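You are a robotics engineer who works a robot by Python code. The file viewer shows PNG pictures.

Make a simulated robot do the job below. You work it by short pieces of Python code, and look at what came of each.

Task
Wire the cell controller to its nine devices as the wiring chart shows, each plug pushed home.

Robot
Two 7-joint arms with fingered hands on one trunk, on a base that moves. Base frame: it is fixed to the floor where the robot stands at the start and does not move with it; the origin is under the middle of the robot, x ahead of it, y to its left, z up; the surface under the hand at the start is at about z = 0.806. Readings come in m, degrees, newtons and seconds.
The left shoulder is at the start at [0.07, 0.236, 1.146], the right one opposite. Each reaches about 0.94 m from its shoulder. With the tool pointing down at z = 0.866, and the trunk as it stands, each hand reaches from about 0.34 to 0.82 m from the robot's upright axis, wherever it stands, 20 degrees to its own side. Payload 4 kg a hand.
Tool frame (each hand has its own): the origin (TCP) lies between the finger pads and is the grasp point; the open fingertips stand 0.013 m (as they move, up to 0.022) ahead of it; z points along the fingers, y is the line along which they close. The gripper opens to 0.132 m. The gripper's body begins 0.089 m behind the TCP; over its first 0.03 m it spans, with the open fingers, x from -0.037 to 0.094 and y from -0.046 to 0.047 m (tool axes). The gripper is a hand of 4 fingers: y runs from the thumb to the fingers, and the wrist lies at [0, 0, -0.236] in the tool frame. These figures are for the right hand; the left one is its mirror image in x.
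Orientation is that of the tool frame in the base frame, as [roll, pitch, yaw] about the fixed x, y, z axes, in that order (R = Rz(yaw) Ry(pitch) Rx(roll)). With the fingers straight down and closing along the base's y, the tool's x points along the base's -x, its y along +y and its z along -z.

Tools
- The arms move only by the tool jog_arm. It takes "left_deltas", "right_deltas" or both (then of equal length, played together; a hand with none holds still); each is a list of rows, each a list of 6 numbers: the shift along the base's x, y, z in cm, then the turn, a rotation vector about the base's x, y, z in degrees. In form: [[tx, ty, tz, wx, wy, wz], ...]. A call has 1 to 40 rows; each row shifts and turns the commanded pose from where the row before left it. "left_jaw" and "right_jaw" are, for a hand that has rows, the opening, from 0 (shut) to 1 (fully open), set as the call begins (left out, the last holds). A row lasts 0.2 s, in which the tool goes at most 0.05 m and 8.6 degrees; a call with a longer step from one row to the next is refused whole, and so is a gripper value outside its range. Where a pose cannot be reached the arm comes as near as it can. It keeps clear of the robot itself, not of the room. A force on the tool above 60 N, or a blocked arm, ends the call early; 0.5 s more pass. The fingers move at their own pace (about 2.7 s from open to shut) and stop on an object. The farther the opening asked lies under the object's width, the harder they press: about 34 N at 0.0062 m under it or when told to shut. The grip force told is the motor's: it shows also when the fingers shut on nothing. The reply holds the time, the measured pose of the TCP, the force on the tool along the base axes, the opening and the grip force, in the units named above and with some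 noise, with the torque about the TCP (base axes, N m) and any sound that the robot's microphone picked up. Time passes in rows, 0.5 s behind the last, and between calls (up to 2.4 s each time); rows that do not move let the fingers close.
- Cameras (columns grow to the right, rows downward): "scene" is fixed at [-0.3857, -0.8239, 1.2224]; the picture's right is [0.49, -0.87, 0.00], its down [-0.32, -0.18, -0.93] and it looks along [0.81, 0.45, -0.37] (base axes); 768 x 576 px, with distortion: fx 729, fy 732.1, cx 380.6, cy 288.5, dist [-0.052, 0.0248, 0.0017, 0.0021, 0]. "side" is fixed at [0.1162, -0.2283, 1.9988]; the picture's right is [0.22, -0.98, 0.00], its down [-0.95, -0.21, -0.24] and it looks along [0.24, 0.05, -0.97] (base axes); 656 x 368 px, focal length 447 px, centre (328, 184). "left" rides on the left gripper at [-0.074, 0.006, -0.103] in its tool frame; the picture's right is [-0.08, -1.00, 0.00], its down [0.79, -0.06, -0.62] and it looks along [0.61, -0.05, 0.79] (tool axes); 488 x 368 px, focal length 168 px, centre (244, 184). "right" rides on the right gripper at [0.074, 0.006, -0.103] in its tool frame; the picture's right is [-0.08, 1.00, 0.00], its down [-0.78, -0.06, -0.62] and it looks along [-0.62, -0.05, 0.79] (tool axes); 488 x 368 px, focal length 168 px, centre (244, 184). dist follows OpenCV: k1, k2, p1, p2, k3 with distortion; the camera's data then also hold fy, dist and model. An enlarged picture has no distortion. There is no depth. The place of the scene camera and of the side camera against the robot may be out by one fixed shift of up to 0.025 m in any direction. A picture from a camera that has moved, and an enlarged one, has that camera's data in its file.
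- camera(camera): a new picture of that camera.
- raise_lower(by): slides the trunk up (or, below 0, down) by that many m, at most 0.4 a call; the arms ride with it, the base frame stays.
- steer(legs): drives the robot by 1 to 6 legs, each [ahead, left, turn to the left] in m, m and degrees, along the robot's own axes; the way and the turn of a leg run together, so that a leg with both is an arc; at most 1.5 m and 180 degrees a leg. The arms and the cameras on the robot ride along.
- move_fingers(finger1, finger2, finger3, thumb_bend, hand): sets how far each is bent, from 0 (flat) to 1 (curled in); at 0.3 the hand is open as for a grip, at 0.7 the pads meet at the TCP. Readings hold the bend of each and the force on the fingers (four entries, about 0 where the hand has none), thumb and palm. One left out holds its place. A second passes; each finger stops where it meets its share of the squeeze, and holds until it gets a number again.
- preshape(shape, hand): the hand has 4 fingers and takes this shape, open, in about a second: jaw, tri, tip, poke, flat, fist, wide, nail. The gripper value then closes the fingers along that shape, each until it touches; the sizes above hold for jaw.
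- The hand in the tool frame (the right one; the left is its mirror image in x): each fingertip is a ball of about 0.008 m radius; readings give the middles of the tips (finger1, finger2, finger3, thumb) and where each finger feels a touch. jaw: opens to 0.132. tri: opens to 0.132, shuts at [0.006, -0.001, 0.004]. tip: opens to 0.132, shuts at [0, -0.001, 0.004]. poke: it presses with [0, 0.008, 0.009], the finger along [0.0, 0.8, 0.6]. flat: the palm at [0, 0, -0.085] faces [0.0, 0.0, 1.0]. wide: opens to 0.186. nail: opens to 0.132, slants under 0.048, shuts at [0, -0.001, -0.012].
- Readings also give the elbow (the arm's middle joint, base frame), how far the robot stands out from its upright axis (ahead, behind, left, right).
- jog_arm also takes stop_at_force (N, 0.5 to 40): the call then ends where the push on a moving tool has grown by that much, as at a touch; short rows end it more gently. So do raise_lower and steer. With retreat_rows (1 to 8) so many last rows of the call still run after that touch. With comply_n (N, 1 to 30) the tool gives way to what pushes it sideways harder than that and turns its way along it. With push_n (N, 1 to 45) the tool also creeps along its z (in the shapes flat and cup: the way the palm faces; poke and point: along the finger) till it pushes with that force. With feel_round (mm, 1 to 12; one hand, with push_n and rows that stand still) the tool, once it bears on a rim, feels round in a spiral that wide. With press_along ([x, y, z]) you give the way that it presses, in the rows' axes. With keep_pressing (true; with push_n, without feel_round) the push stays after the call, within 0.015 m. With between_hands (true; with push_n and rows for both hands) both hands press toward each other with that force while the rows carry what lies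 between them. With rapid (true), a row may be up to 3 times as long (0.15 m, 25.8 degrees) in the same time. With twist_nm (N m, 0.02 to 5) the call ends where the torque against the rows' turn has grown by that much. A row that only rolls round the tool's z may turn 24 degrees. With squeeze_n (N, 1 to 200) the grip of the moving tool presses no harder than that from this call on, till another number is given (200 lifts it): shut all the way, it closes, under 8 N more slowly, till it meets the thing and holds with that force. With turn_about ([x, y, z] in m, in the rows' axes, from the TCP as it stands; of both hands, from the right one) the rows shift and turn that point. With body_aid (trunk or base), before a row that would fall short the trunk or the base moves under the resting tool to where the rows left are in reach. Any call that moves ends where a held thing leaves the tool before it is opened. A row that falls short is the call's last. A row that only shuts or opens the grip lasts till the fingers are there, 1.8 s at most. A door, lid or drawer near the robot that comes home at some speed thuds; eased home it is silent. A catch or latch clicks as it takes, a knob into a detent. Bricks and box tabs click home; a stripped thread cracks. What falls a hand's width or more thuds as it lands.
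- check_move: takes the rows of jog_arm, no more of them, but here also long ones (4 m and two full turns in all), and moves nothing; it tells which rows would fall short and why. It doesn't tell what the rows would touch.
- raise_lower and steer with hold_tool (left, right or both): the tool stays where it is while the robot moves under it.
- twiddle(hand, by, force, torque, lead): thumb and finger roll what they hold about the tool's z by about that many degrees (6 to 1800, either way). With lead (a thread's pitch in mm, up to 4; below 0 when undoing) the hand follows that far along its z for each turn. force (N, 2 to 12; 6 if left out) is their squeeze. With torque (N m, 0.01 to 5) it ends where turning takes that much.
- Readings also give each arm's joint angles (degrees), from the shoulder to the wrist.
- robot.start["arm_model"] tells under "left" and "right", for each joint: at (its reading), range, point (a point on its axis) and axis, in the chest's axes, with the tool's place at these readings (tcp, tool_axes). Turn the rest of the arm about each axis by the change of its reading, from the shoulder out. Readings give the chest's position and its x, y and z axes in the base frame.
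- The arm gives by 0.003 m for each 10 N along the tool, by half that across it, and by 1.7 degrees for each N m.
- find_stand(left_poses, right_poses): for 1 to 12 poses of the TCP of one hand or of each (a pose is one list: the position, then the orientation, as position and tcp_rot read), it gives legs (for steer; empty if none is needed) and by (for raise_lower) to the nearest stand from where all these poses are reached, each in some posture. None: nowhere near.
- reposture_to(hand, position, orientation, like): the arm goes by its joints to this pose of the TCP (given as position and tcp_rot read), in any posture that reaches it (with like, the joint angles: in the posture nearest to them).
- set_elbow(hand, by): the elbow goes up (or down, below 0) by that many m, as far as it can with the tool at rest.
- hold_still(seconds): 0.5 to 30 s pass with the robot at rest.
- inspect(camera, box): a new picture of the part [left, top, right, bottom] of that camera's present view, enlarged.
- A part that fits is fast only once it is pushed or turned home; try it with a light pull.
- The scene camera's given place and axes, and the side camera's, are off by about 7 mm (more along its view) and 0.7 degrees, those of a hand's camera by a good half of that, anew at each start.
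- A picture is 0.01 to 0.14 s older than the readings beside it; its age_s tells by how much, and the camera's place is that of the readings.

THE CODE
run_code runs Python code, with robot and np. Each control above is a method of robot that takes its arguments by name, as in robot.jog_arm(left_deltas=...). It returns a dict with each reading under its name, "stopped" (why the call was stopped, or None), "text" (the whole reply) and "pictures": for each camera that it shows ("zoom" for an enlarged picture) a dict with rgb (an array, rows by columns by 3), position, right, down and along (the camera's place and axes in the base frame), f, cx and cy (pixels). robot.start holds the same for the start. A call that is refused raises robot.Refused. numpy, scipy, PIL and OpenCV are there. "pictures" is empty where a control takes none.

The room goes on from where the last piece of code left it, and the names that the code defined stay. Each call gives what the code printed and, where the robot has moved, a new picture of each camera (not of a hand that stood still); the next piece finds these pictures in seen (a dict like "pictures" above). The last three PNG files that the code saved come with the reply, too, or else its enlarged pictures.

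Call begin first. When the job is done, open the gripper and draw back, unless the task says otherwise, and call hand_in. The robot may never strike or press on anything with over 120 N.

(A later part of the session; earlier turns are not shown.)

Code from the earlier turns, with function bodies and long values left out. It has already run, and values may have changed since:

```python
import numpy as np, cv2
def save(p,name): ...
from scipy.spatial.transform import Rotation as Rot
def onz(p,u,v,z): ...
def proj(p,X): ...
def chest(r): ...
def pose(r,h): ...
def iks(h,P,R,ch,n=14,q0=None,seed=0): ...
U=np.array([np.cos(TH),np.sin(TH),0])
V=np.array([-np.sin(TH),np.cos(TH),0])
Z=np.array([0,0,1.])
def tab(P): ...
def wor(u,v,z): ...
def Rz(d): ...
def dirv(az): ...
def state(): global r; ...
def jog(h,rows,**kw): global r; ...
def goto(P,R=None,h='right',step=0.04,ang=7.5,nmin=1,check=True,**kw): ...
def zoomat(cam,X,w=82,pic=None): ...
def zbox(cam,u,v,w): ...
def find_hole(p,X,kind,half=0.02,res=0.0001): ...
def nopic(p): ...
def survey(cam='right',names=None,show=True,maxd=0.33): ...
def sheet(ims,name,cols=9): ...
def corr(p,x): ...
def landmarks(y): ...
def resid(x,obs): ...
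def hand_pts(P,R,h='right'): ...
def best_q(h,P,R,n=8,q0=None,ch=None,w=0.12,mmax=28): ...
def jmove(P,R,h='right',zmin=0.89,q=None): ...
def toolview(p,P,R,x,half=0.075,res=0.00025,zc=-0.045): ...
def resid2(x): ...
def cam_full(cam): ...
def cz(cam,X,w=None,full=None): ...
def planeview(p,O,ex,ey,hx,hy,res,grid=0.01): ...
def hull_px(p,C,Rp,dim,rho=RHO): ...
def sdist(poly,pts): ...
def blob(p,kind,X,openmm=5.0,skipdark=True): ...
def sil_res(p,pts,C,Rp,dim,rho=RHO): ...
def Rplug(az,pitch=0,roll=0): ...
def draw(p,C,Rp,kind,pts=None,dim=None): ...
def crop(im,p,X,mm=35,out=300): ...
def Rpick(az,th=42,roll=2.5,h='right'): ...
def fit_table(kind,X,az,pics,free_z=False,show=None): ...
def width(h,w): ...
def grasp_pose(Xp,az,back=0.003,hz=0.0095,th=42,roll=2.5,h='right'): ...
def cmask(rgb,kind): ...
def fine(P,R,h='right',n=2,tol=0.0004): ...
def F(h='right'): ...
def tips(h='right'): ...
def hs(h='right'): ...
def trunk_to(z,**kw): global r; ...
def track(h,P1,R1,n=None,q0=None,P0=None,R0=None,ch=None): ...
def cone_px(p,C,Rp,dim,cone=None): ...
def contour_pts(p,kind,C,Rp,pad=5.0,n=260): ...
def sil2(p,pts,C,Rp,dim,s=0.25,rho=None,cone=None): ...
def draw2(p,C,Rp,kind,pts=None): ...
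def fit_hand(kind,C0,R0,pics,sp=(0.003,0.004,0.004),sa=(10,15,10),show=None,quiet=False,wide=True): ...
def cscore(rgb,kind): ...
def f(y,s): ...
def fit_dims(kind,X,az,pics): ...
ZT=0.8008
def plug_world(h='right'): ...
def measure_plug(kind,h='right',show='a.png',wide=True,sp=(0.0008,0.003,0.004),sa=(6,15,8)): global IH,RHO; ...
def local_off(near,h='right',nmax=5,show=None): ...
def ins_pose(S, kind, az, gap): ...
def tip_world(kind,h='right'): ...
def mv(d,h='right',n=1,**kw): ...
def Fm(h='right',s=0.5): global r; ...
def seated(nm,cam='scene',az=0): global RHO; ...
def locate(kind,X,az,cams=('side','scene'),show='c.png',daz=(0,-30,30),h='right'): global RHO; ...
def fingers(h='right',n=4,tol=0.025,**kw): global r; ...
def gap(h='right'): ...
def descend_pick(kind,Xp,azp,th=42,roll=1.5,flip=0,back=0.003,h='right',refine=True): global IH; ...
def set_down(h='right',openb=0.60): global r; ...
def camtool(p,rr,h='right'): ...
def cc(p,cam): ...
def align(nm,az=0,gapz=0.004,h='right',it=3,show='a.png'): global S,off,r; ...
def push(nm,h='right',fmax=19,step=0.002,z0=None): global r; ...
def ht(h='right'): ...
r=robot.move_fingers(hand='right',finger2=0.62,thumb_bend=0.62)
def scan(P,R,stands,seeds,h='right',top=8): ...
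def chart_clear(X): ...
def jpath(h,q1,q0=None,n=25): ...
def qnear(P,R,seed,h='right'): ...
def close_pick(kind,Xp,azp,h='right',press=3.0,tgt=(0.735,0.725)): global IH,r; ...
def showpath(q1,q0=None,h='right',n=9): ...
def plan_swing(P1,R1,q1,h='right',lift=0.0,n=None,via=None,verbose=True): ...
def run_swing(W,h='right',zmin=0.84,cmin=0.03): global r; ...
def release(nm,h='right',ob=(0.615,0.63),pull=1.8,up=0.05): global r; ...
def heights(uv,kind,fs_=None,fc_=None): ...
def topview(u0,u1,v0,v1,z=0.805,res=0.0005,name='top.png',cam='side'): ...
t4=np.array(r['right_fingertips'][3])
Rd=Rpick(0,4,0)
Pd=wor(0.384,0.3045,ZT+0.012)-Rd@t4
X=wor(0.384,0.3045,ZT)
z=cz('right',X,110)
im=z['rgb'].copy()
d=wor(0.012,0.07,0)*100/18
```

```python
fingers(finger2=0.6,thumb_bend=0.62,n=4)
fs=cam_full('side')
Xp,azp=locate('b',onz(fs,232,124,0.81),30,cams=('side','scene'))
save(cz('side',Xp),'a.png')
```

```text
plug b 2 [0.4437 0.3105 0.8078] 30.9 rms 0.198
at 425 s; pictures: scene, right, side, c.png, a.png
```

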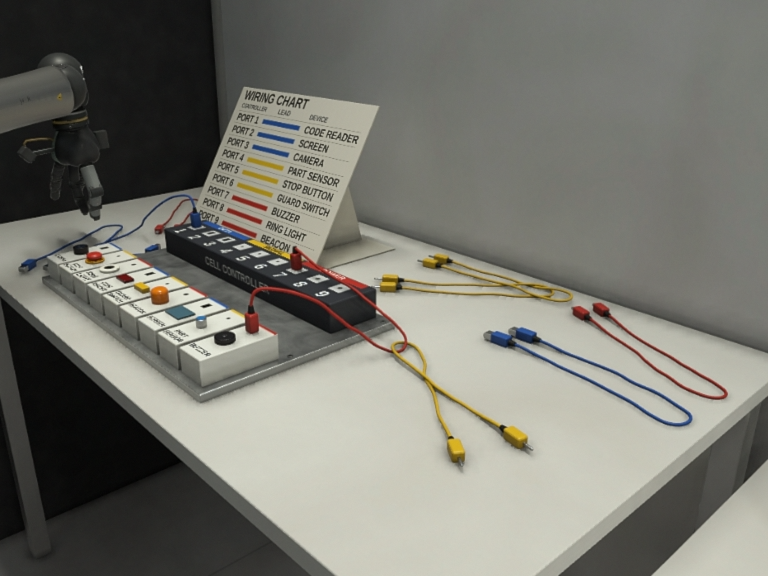

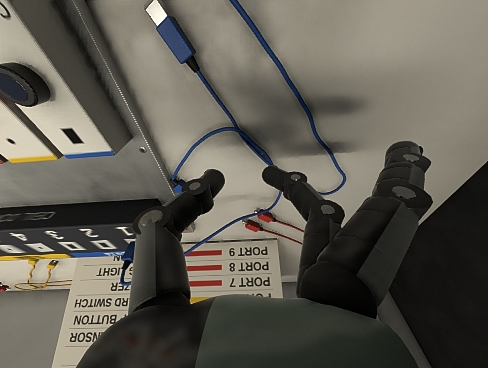

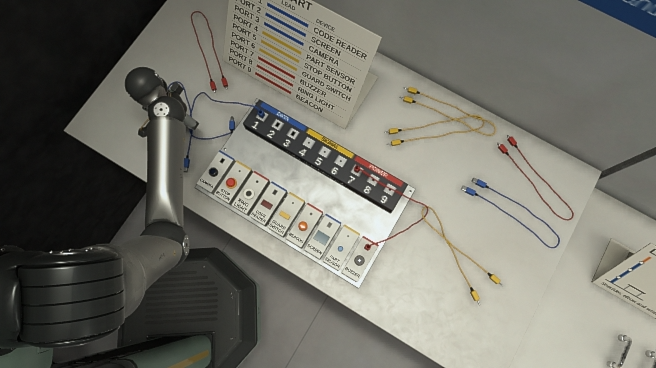

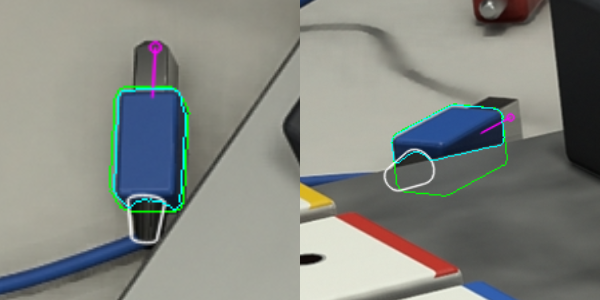

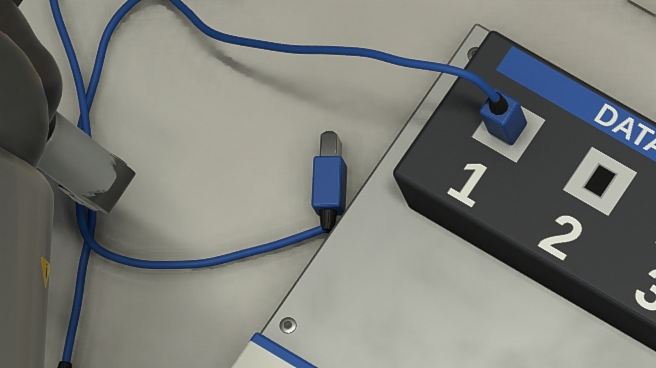

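```python
fingers(finger2=0.6,thumb_bend=0.655);t4=np.array(r['right_fingertips'][3]);print(t4)
Rd=Rpick(34,15,2)
Pd=wor(0.459,0.3045,ZT+0.012)-Rd@t4
goto(Pd+wor(-0.05,-0.01,0.08),Rd,step=0.02);goto(Pd+wor(-0.006,0,0.022),Rd,step=0.015);state()
X1,a1=locate('b',Xp,azp,cams=('right',),daz=(0,));d=X1-Xp;print(tab(d))
goto(Pd+d+0.012*Z,Rd,step=0.01,check=False);print(tips(),r['right_joint angles'])
jog('right',[[0,0,-0.12,0,0,0]]*13,stop_at_force=2.5);print(tips(),r['right_finger forces'],r.get('right_touch'))
save(zbox('right',240,176,110),'b.png')
```

```text
[-0.0005 -0.0173  0.0045]
plug b 1 [0.4432 0.3086 0.8078] 30.9 rms 0.177
[-0.0004 -0.0019  0.0001]
[[0.3685 0.3895 0.8403]
 [0.4336 0.34   0.8268]
 [0.4058 0.4155 0.8529]
 [0.4576 0.305  0.8264]] [6.6, 10.1, 8.3, 84.0, -44.4, -72.2, -52.9]
!! stopped in row 3 (right hand): the force on the tool changed by as much as was asked; the commanded pose now lies on the row's line, as far along as the tool got []
[[0.3683 0.3893 0.8407]
 [0.4334 0.34   0.827 ]
 [0.4056 0.4155 0.853 ]
 [0.4575 0.305  0.8265]] [0.0, 0.1, 0.0, 0.0, 3.0, 0.0] [None, None, None, [0.0055, -0.0492, -0.0304]]
at 431 s; pictures: scene, right, side, c.png, b.png
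```

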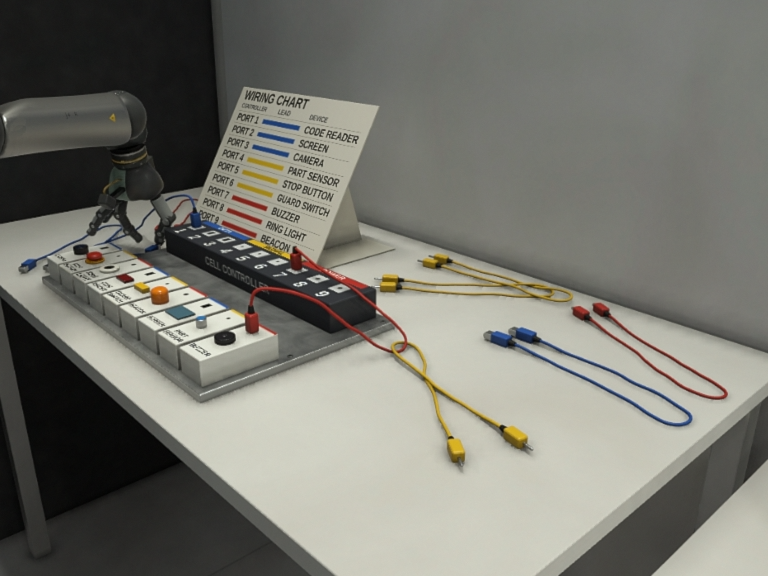

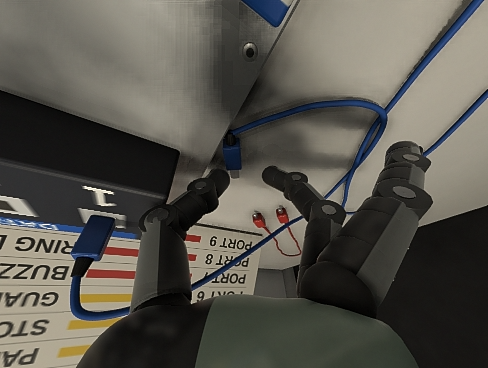

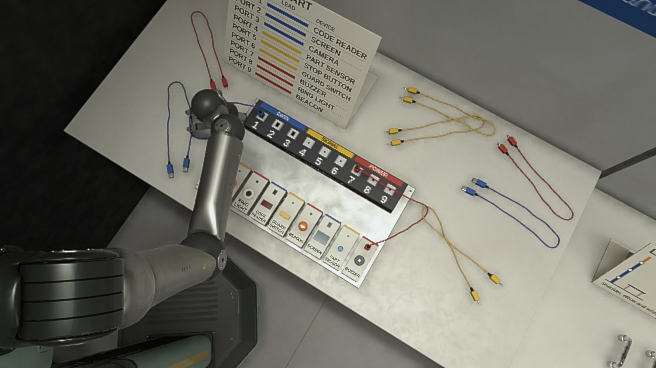

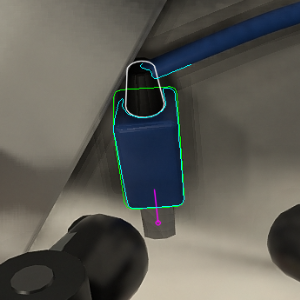

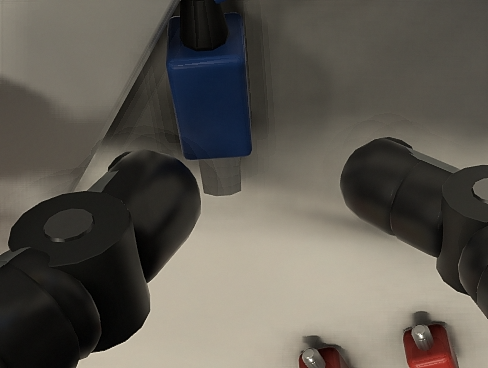

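```python
P,R=pose(r,'right');print(tab(P+R@np.array(r['right_touch'][3])))
mv(wor(-0.004,0.003,0.01),n=2)
Rd=Rpick(14,28,2)
Pd=wor(0.456,0.3045,ZT+0.012)-Rd@t4
goto(Pd+wor(-0.003,0,0.022),Rd,step=0.01,ang=4,stop_at_force=4);goto(Pd+0.012*Z,Rd,step=0.01,check=False,stop_at_force=3);print(tips(),r['right_joint angles'])
jog('right',[[0,0,-0.12,0,0,0]]*13,stop_at_force=2.5);print(tips(),r['right_finger forces'],r.get('right_touch'))
save(zbox('right',240,176,110),'b.png')
```

```text
[0.4634 0.2696 0.8579]
[[0.3988 0.4145 0.8347]
 [0.445  0.3461 0.827 ]
 [0.439  0.4249 0.8572]
 [0.4543 0.3041 0.8275]] [-0.9, 21.0, -13.8, 92.4, -8.5, -62.4, -41.2]
!! stopped in row 4 (right hand): the force on the tool changed by as much as was asked; the commanded pose now lies on the row's line, as far along as the tool got []
[[0.3998 0.4124 0.8332]
 [0.4458 0.344  0.8255]
 [0.44   0.4228 0.8557]
 [0.4547 0.3032 0.8257]] [0.1, 0.0, 0.1, 0.0, 3.4, 0.1] [None, None, None, [-0.0072, -0.0478, -0.0299]]
at 436 s; pictures: scene, right, side, b.png
```

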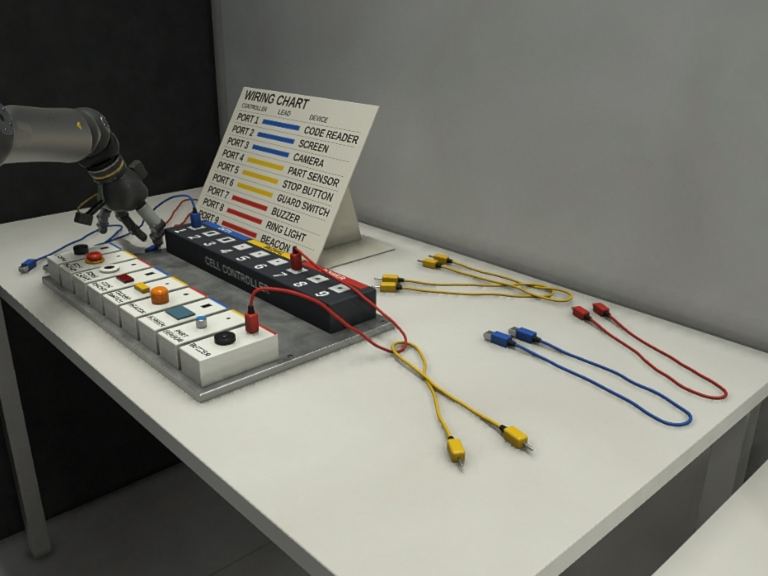

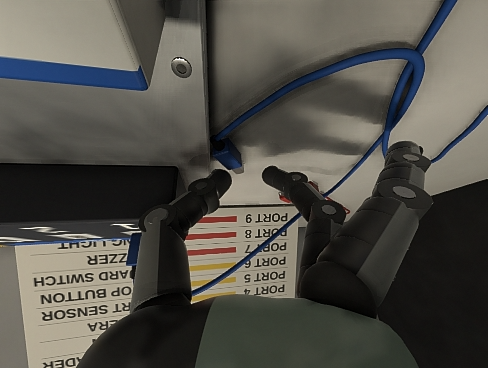

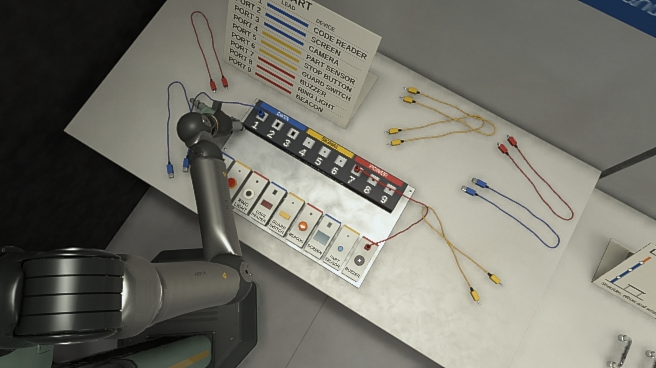

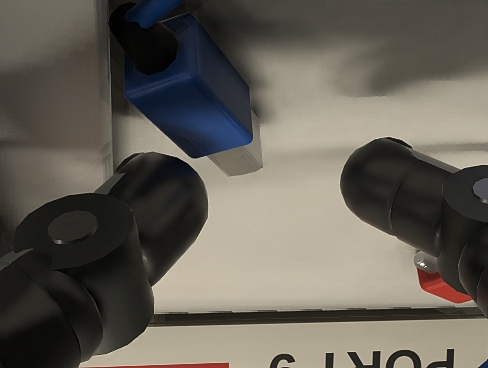

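```python
P,R=pose(r,'right');print(tab(P+R@np.array(r['right_touch'][3])))
mv(wor(-0.004,0.002,0.004),n=2)
Rd=Rpick(0,38,2)
Pd=wor(0.453,0.3045,ZT+0.012)-Rd@t4
print([tab(x).round(3) for x in hand_pts(Pd,Rd)[1:7]], tab(Pd+Rd@np.array([-0.0072,-0.0478,-0.0299])))
goto(Pd+wor(0,0,0.018),Rd,step=0.01,ang=4,stop_at_force=4);goto(Pd+0.012*Z,Rd,step=0.01,check=False,stop_at_force=3);print(tips(),r['right_joint angles'])
jog('right',[[0,0,-0.12,0,0,0]]*13,stop_at_force=2.5);print(tips(),r['right_finger forces'],r.get('right_touch'))
save(zbox('right',240,176,110),'b.png')
```

```text
[0.4535 0.2697 0.8573]
[array([0.321, 0.321, 0.829]), array([0.302, 0.32 , 0.853]), array([0.427, 0.364, 0.913]), array([0.427, 0.272, 0.91 ]), array([0.364, 0.366, 0.864]), array([0.364, 0.274, 0.861])] [0.4371 0.2729 0.8429]
[[0.4228 0.4248 0.8283]
 [0.4526 0.3476 0.8251]
 [0.46   0.4254 0.8574]
 [0.4525 0.3044 0.8246]] [4.3, 27.4, -38.2, 90.1, 26.3, -61.8, -37.4]
!! stopped in row 5 (right hand): the force on the tool changed by as much as was asked; the commanded pose now lies on the row's line, as far along as the tool got []
[[0.4241 0.4253 0.8265]
 [0.4538 0.3481 0.8234]
 [0.4614 0.4259 0.8555]
 [0.4535 0.305  0.8233]] [0.0, 0.0, 0.0, 0.1, 0.7, 0.0] [None, None, None, [0.0061, -0.0155, 0.0088]]
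at 441 s; pictures: scene, right, side, b.png
```

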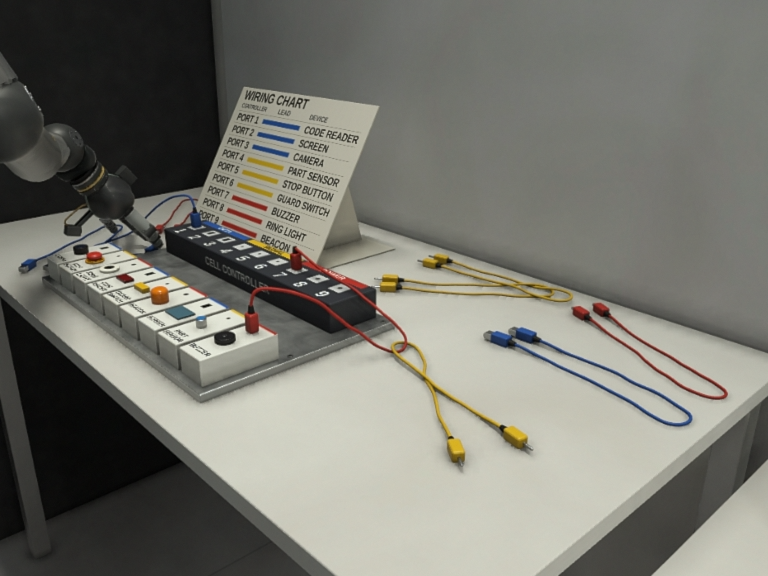

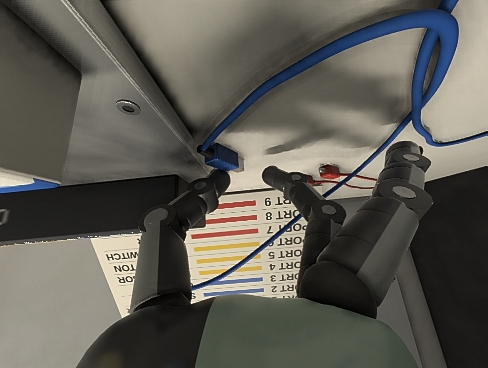

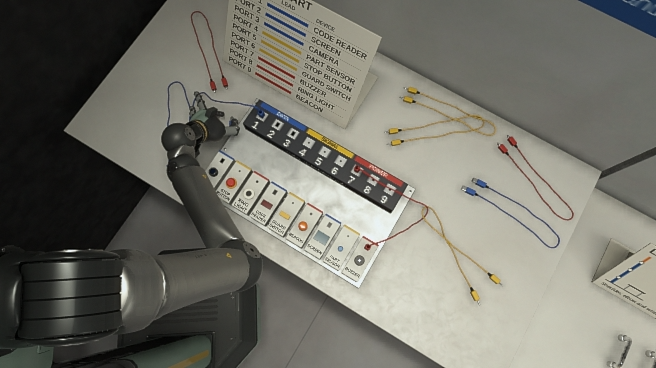

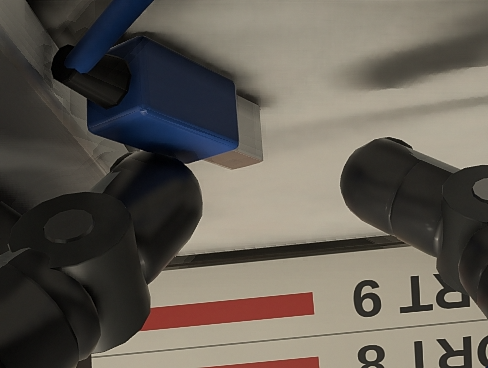

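```python
mv(wor(0.008,-0.001,0.001),stop_at_force=3)
jog('right',[[0,0,-0.12,0,0,0]]*12,stop_at_force=2.5);print(tips(),r['right_finger forces'],r.get('right_touch'))
save(zbox('right',240,176,110),'a.png')
if tips()[3,2]<0.816:
    mv(0.0007*Z);mv(wor(-0.018,0.001,0),n=9,stop_at_force=3);print(tips(),r['right_finger forces'],r.get('right_touch'))
    save(zbox('right',240,176,110),'b.png')
```

```text
!! stopped in row 10 (right hand): the force on the tool changed by as much as was asked; the commanded pose now lies on the row's line, as far along as the tool got []
[[0.4313 0.4245 0.8179]
 [0.4612 0.3473 0.8146]
 [0.4685 0.4251 0.8469]
 [0.4613 0.305  0.8138]] [0.0, 0.0, 0.0, 0.1, 3.2, 0.1] [None, None, None, [0.0028, -0.028, 0.0043]]
[[0.4148 0.4238 0.8184]
 [0.4447 0.3467 0.8153]
 [0.452  0.4245 0.8475]
 [0.4455 0.3029 0.8142]] [0.1, 0.1, 0.1, 0.0, 2.9, 0.0] [None, None, None, [0.0028, -0.0272, 0.0046]]
at 447 s; pictures: scene, right, side, a.png, b.png
```

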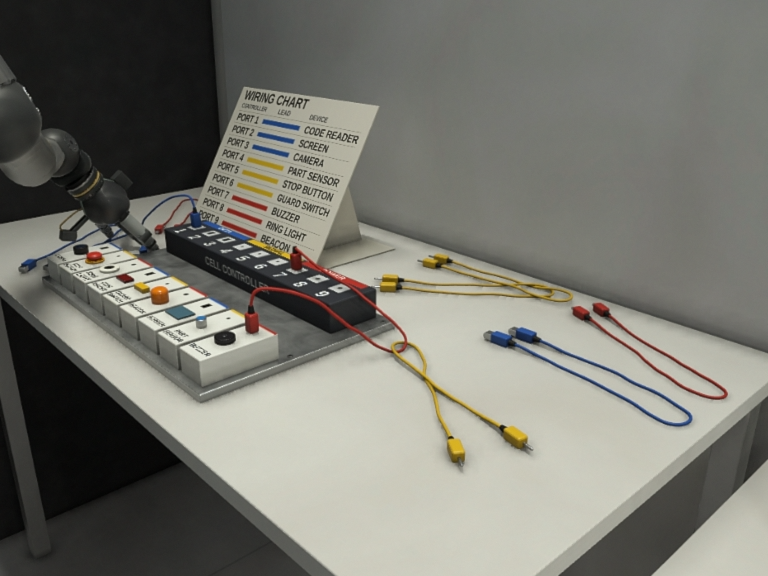

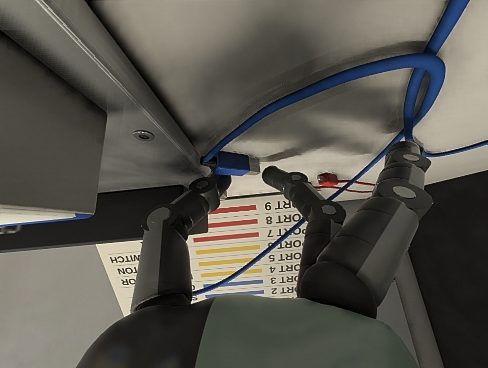

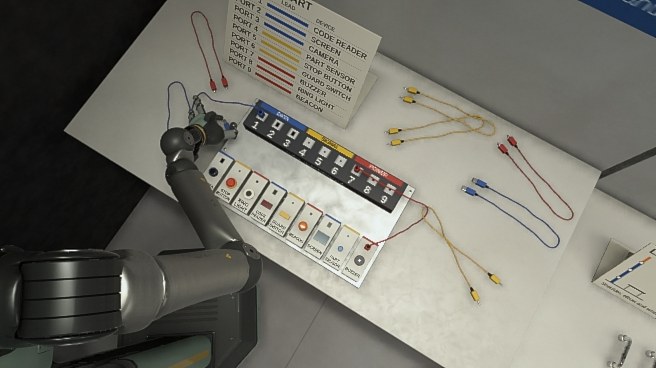

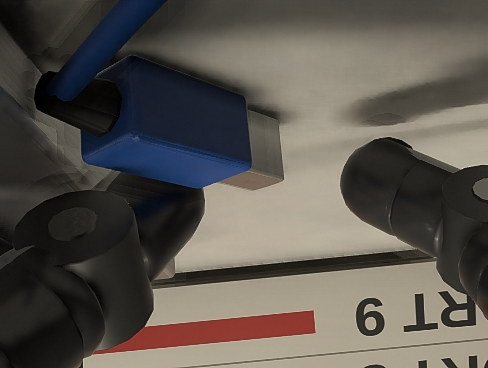

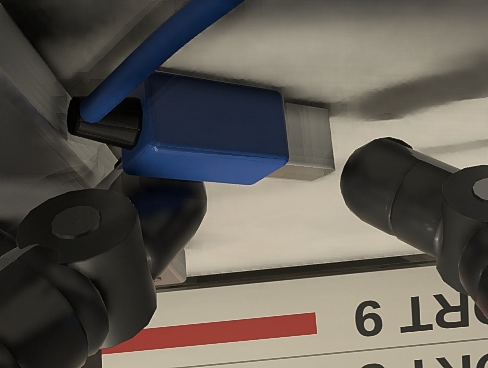

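```python
mv(wor(0.003,0.002,0.002));mv(0.02*Z,n=3,stop_at_force=4);mv(wor(-0.03,0.01,0.04),n=4)
Xp,azp=locate('b',wor(0.432,0.315,0.808),70,cams=('right','scene'))
topview(0.33,0.52,0.26,0.46,cam='right',name='a.png',res=0.0003)
```

```text
plug b 2 [0.4312 0.3159 0.8078] 56.6 rms 0.184
at 450 s; pictures: scene, right, side, c.png, a.png
```

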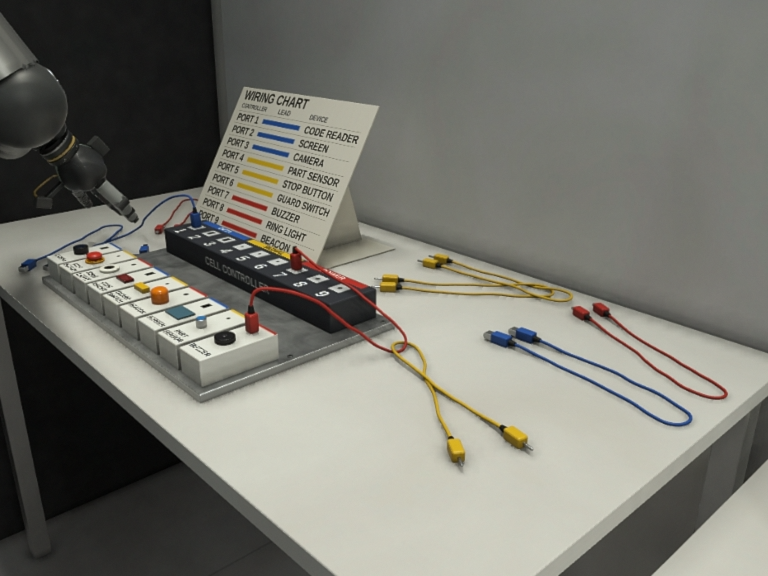

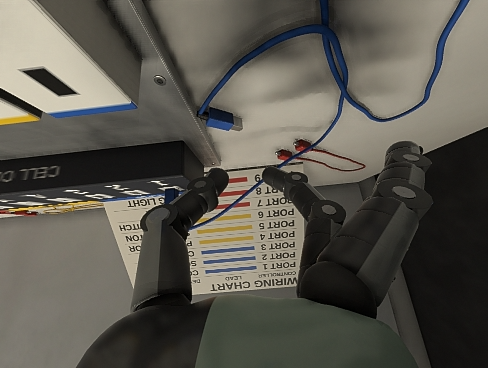

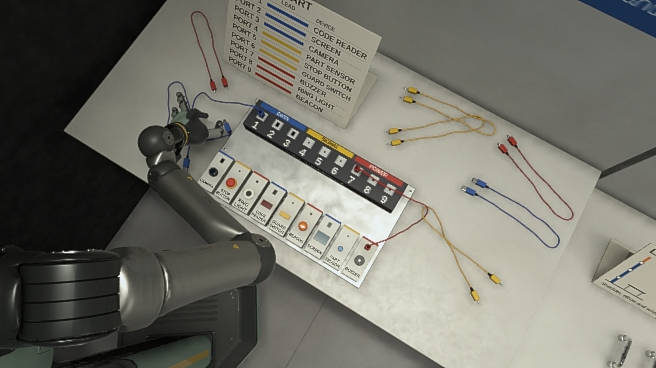

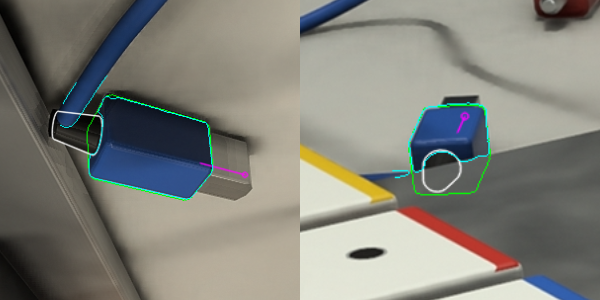

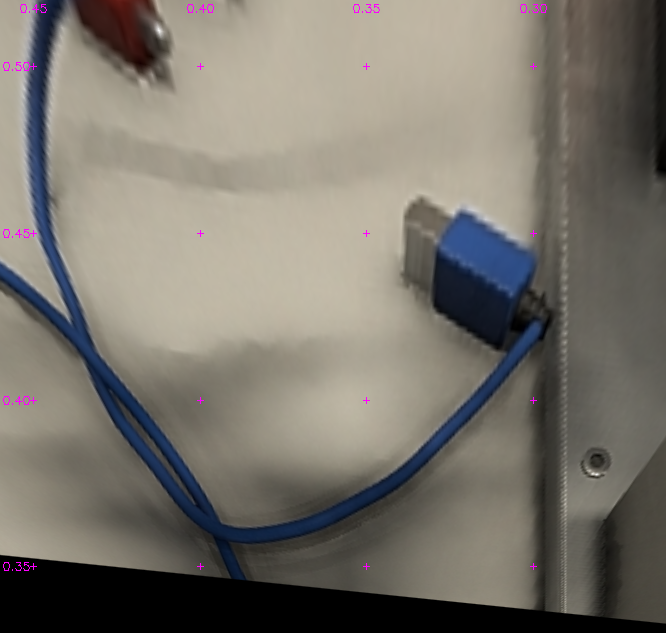

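```python
fingers(finger2=0.625,thumb_bend=0.65)
Pg,Rg=grasp_pose(Xp,azp,back=-0.002,th=4,roll=2,hz=0.0115)
for o in iks('right',Pg,Rg,chest(r),n=8,q0=r['right_joint angles'])[:3]: print(round(o[0]),o[1].round())
goto(Pg+wor(-0.04,0,0.06),Rg,step=0.015,ang=5);goto(Pg+0.02*Z,Rg,step=0.012,stop_at_force=4);state()
X1,a1=locate('b',Xp,azp,cams=('right',),daz=(0,));print(tab(X1-Xp),r['right_joint angles'])
Pg,Rg=grasp_pose(X1,a1,back=-0.002,th=4,roll=2,hz=0.0115);Pg=Pg+Rg@np.array([0,-0.002,0])
goto(Pg+0.012*Z,Rg,step=0.01,check=False,stop_at_force=3);print(tips())
jog('right',[[0,0,-0.12,0,0,0]]*13,stop_at_force=2.5);print(tips(),r['right_finger forces'],r.get('right_touch'))
save(zbox('right',240,176,110),'b.png')
```

```text
29 [ 15.   6.  15.  71. -53. -83. -74.]
21 [ 47.  40. -72.  69. -63. -22.  -6.]
2 [ 72. -21. 118.  72.  53. -10. 105.]
plug b 1 [0.4322 0.3159 0.8078] 56.7 rms 0.183
[0.001 0.    0.   ] [12.7, 0.0, 18.4, 79.8, -37.7, -90.1, -92.4]
[[0.3348 0.3534 0.8434]
 [0.4159 0.3291 0.824 ]
 [0.3597 0.3933 0.8469]
 [0.448  0.3071 0.8247]]
!! stopped in row 13 (right hand): the force on the tool changed by as much as was asked; the commanded pose now lies on the row's line, as far along as the tool got []
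[[0.3339 0.353  0.8309]
 [0.415  0.3287 0.8116]
 [0.3588 0.393  0.8344]
 [0.448  0.3069 0.8123]] [0.0, 0.0, 0.0, 0.0, 1.9, 0.1] [None, None, None, [0.0059, -0.0209, 0.0155]]
at 461 s; pictures: scene, right, side, c.png, b.png
```

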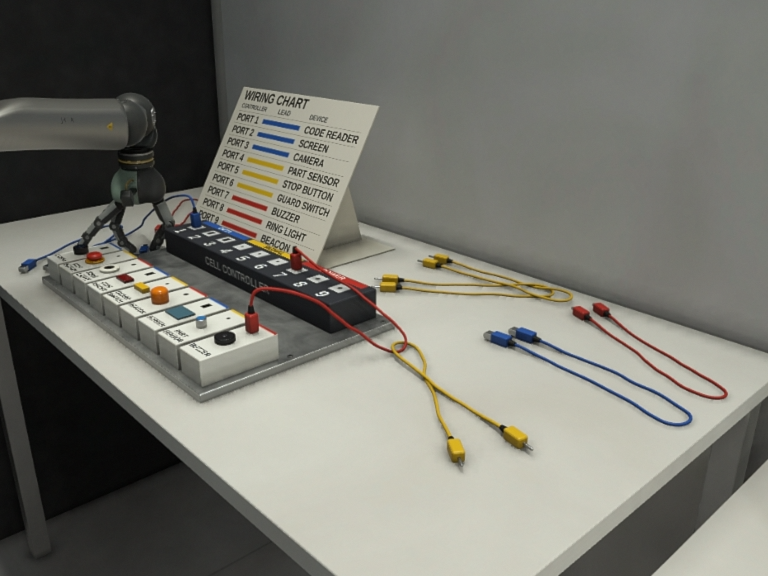

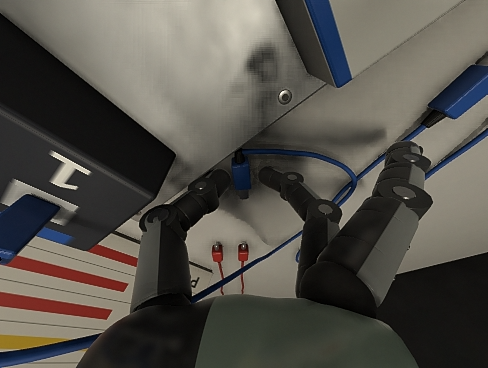

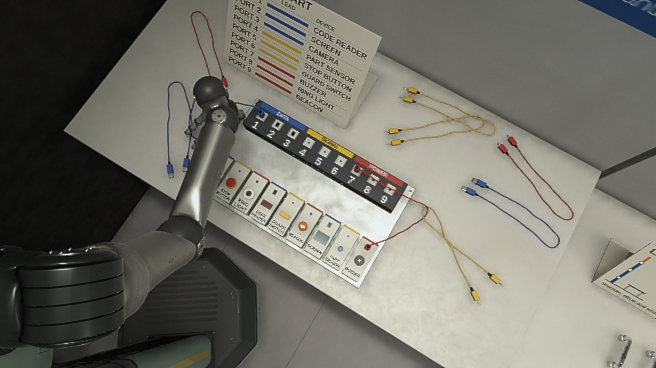

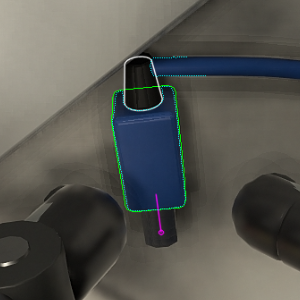

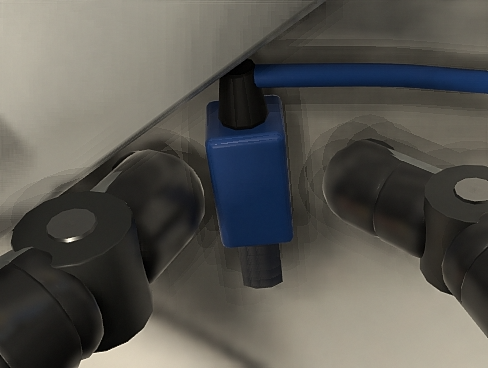

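```python
mv(-0.0045*dirv(57)+0.002*dirv(147)+0.0005*Z,n=2,stop_at_force=3);print(tips(),r['right_finger forces'])
r=robot.move_fingers(hand='right',finger2=0.735,thumb_bend=0.725);hs()
P,R=pose(r,'right');t=np.array(r['right_fingertips']);yp=R.T@Rplug(a1)[:,1]
c=R.T@(X1-P);c=c+yp*(((t[1]+t[3])/2+[0,0.001,0]-c)@yp);IH=(c,R.T@Rplug(a1))
jog('right',[[0,0,0.4,0,0,0]]*3+[[0,0,1,0,0,0]]*1)
def pinch_in_plug(h='right'):
    t=np.array(r[h+'_fingertips']);return (IH[1].T@((t[1]+t[3])/2-IH[0])*1000).round(1)
measure_plug('b',sp=(0.003,0.003,0.002));print(pinch_in_plug())
P,R=pose(r,'right')
goto(wor(0.405,0.36,P[2]),Rz(-45)@R,step=0.012,ang=4);print(r['right_joint angles'],F())
```

```text
!! stopped in row 2 (right hand): the force on the tool changed by as much as was asked; the commanded pose now lies on the row's line, as far along as the tool got []
[[0.3329 0.3504 0.8295]
 [0.4141 0.3262 0.8101]
 [0.3578 0.3904 0.833 ]
 [0.4461 0.3049 0.8116]] [0.0, 0.1, 0.0, 0.0, 0.7, 0.0]
463.4 fingers bend [0.01, 0.64, 0.0, 0.7] F [0.0, 11.1, 0.0, 0.0, 12.9, 0.0] grip 11.8 w 0.1011 [[0.0232, 0.1027, -0.0133], [-0.0004, 0.0172, 0.0066], [-0.024, 0.1041, -0.0135], [-0.0004, -0.0094, 0.0043]] [None, [-0.0001, 0.0114, 0.0055], None, [0.0011, -0.0026, 0.0063]]
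fit 1 d [-0.1 -0.2 -1.3] rot [-1.  -0.1 -0.3] off [] rms 0.149
in hand [-1.3  4.6 10. ] phi 86.3 axis [0.553 0.833 0.003]
[-1.3 -1.1  4.1]
[8.8, 0.0, 3.9, 84.9, -13.8, -89.3, -57.3] [ 0.1 -0.6 -0.3]
at 467 s; pictures: scene, right, side, a.png
```

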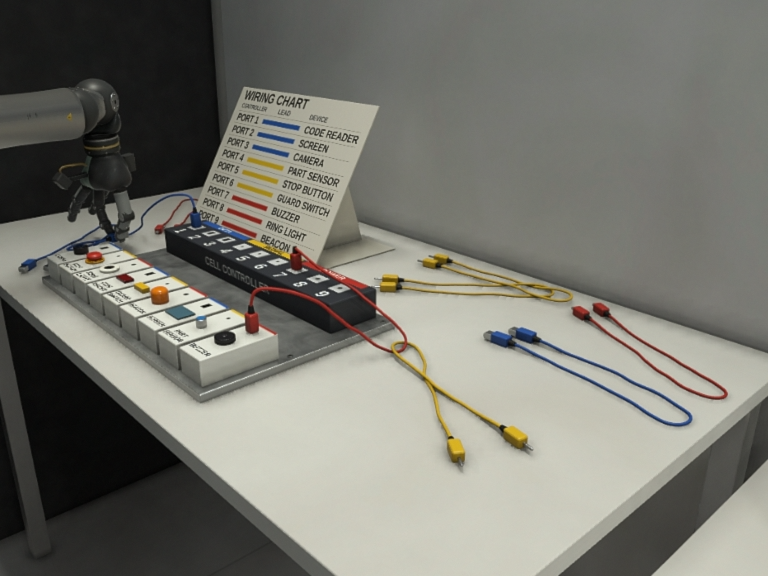

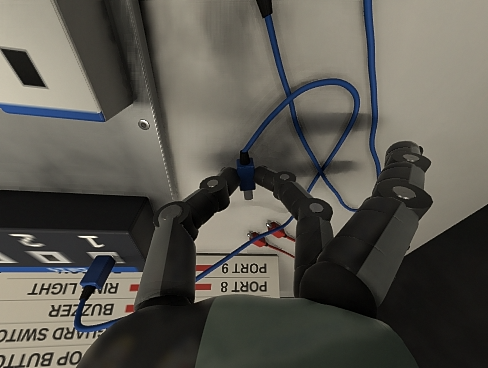

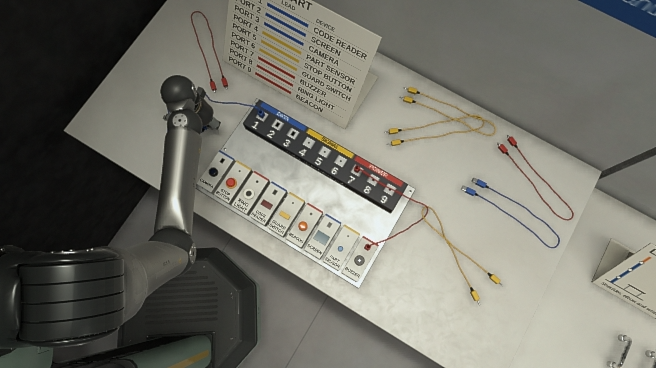

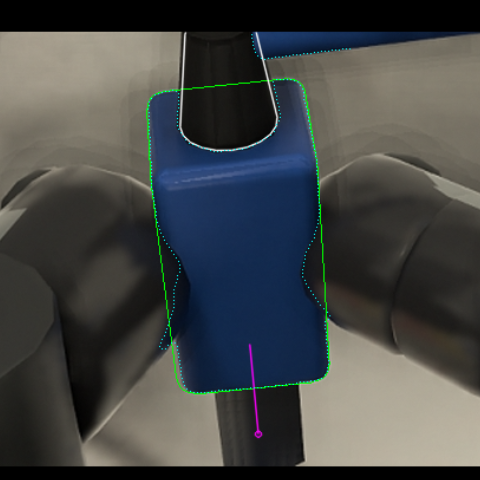

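```python
def pivot(kind,th1=44,roll=4,h='right',push=4):
    global IH
    jog(h,[[0,0,-0.2,0,0,0]]*16,stop_at_force=2.5);print('touch',tips(h)[:,2]-ZT,r[h+'_finger forces'])
    P,R=pose(r,h);C,Rp=plug_world(h);a=tab(Rp[:,0]);az=np.degrees(np.arctan2(a[1],a[0]))
    yv=tab(R[:,1]);azh=np.degrees(np.arctan2(yv[1],yv[0]))-90
    R1=Rpick(azh,th1,roll,h);t=np.array(r[h+'_fingertips']);pv=R@((t[1]+t[3])/2)
    w=Rot.from_matrix(R1@R.T).as_rotvec(degrees=True);n=int(np.linalg.norm(w)/2.2)+1
    jog(h,[[0,0,0]+[float(x) for x in w/n]]*n,turn_about=[float(x) for x in pv],push_n=push,press_along=[0,0,-1])
    print('pivoted',tips(h)[:,2]-ZT,r[h+'_finger forces'],F(h),r[h+'_joint angles'])
    P1,R1=pose(r,h);t1=np.array(r[h+'_fingertips']);Rp=Rplug(az)
    pc=IH[1].T@((t[1]+t[3])/2-IH[0]);IH=((t1[1]+t1[3])/2-R1.T@Rp@pc,R1.T@Rp)
    jog(h,[[0,0,0.4,0,0,0]]*3+[[0,0,1,0,0,0]]*2);measure_plug(kind,h,sp=(0.0015,0.003,0.003));print(pinch_in_plug(h))
pivot('b')
```

```text
!! stopped in row 12 (right hand): the force on the tool changed by as much as was asked; the commanded pose now lies on the row's line, as far along as the tool got []
touch [0.0311 0.0097 0.0345 0.0104] [0.1, 10.9, 0.0, 0.1, 11.1, 0.1]
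pivoted [0.0178 0.0137 0.0507 0.013 ] [0.0, 11.6, 0.1, 0.0, 11.9, 0.1] [-1.8 -0.3  3.6] [-1.2, 24.0, -41.5, 91.1, 34.7, -47.8, -49.8]
fit 1 d [ 1.5 -0.2  1.7] rot [  1.2 -28.4  -1.3] off [] rms 0.165
in hand [-0.3  4.8  9.1] phi 74.5 axis [0.866 0.154 0.475]
[-1.2 -0.9  3.5]
at 476 s; pictures: scene, right, side, a.png
```

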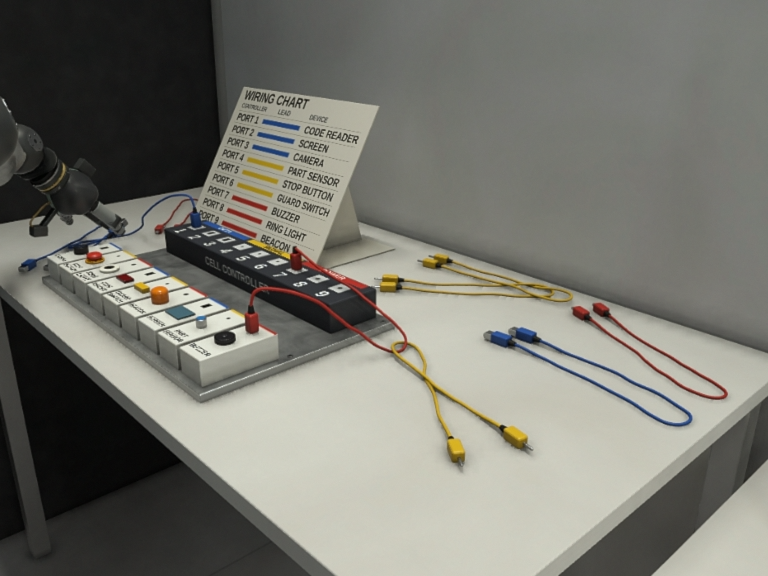

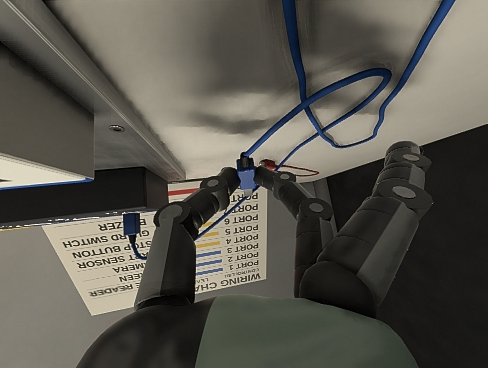

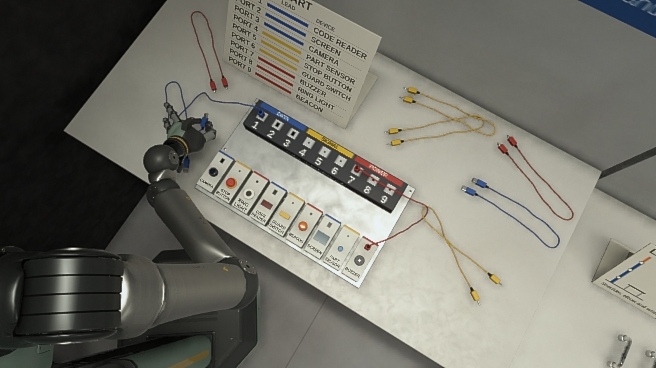

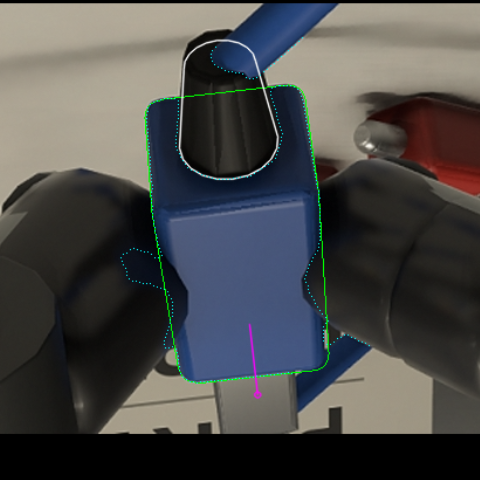

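```python
jog('right',[[0,0,-0.25,0,0,0]]*16,stop_at_force=2.0);print('touch',tips()[:,2]-ZT,r['right_finger forces'])
r=robot.move_fingers(hand='right',finger2=0.632);print(gap(),r['right_finger forces'],r['right_bend'])
r=robot.move_fingers(hand='right',thumb_bend=0.69);print(gap(),r['right_finger forces'],r['right_bend'])
save(zbox('right',246,176,90),'b.png')
```

```text
!! stopped in row 14 (right hand): the force on the tool changed by as much as was asked; the commanded pose now lies on the row's line, as far along as the tool got []
touch [0.0189 0.0149 0.0518 0.0143] [0.0, 11.1, 0.1, 0.0, 11.2, 0.1]
0.012934581386292773 [0.0, 2.2, 0.0, 0.0, 2.3, 0.0] [0.01, 0.64, 0.0, 0.7]
0.015920056390927632 [0.0, 0.3, 0.1, 0.0, 0.2, 0.0] [0.01, 0.63, 0.0, 0.7]
at 482 s; pictures: scene, right, side, b.png
```

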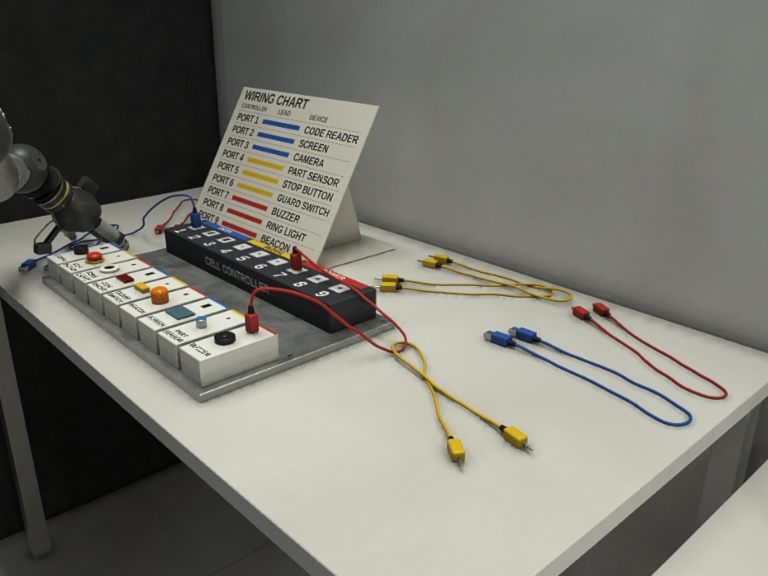

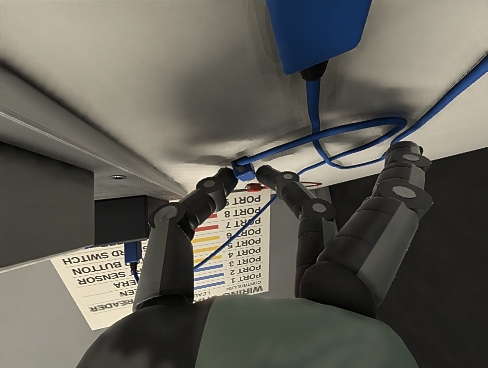

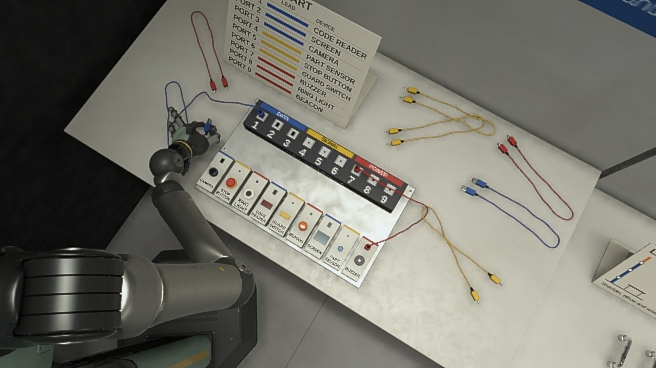

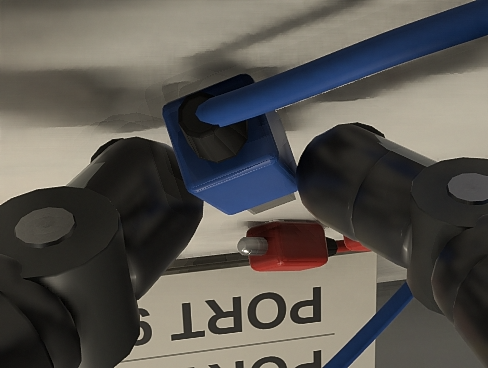

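```python
r=robot.move_fingers(hand='right',finger2=0.622);print(gap(),r['right_finger forces'],r['right_bend'])
jog('right',[[0,0,-0.1,0,0,0]]*8,stop_at_force=2.5);print('touch',tips()[:,2]-ZT,r['right_finger forces'],r.get('right_touch'))
save(zbox('right',246,176,90),'b.png')
print(tips())
Xp,azp=locate('b',wor(*((tips()[1]+tips()[3])/2)),20,cams=('right','side'))
```

```text
0.015763028822831114 [0.0, 0.2, 0.0, 0.1, 0.2, 0.0] [0.01, 0.62, 0.0, 0.7]
!! stopped in row 5 (right hand): the force on the tool changed by as much as was asked; the commanded pose now lies on the row's line, as far along as the tool got []
touch [0.0161 0.0128 0.049  0.0123] [0.0, 0.1, 0.1, 0.1, 0.3, 0.0] None
[[0.3549 0.4559 0.8169]
 [0.4008 0.3812 0.8136]
 [0.3882 0.462  0.8498]
 [0.4055 0.3511 0.8131]]
plug b 2 [0.3995 0.3656 0.8082] 25.7 rms 0.224
at 484 s; pictures: scene, side, b.png, c.png
```

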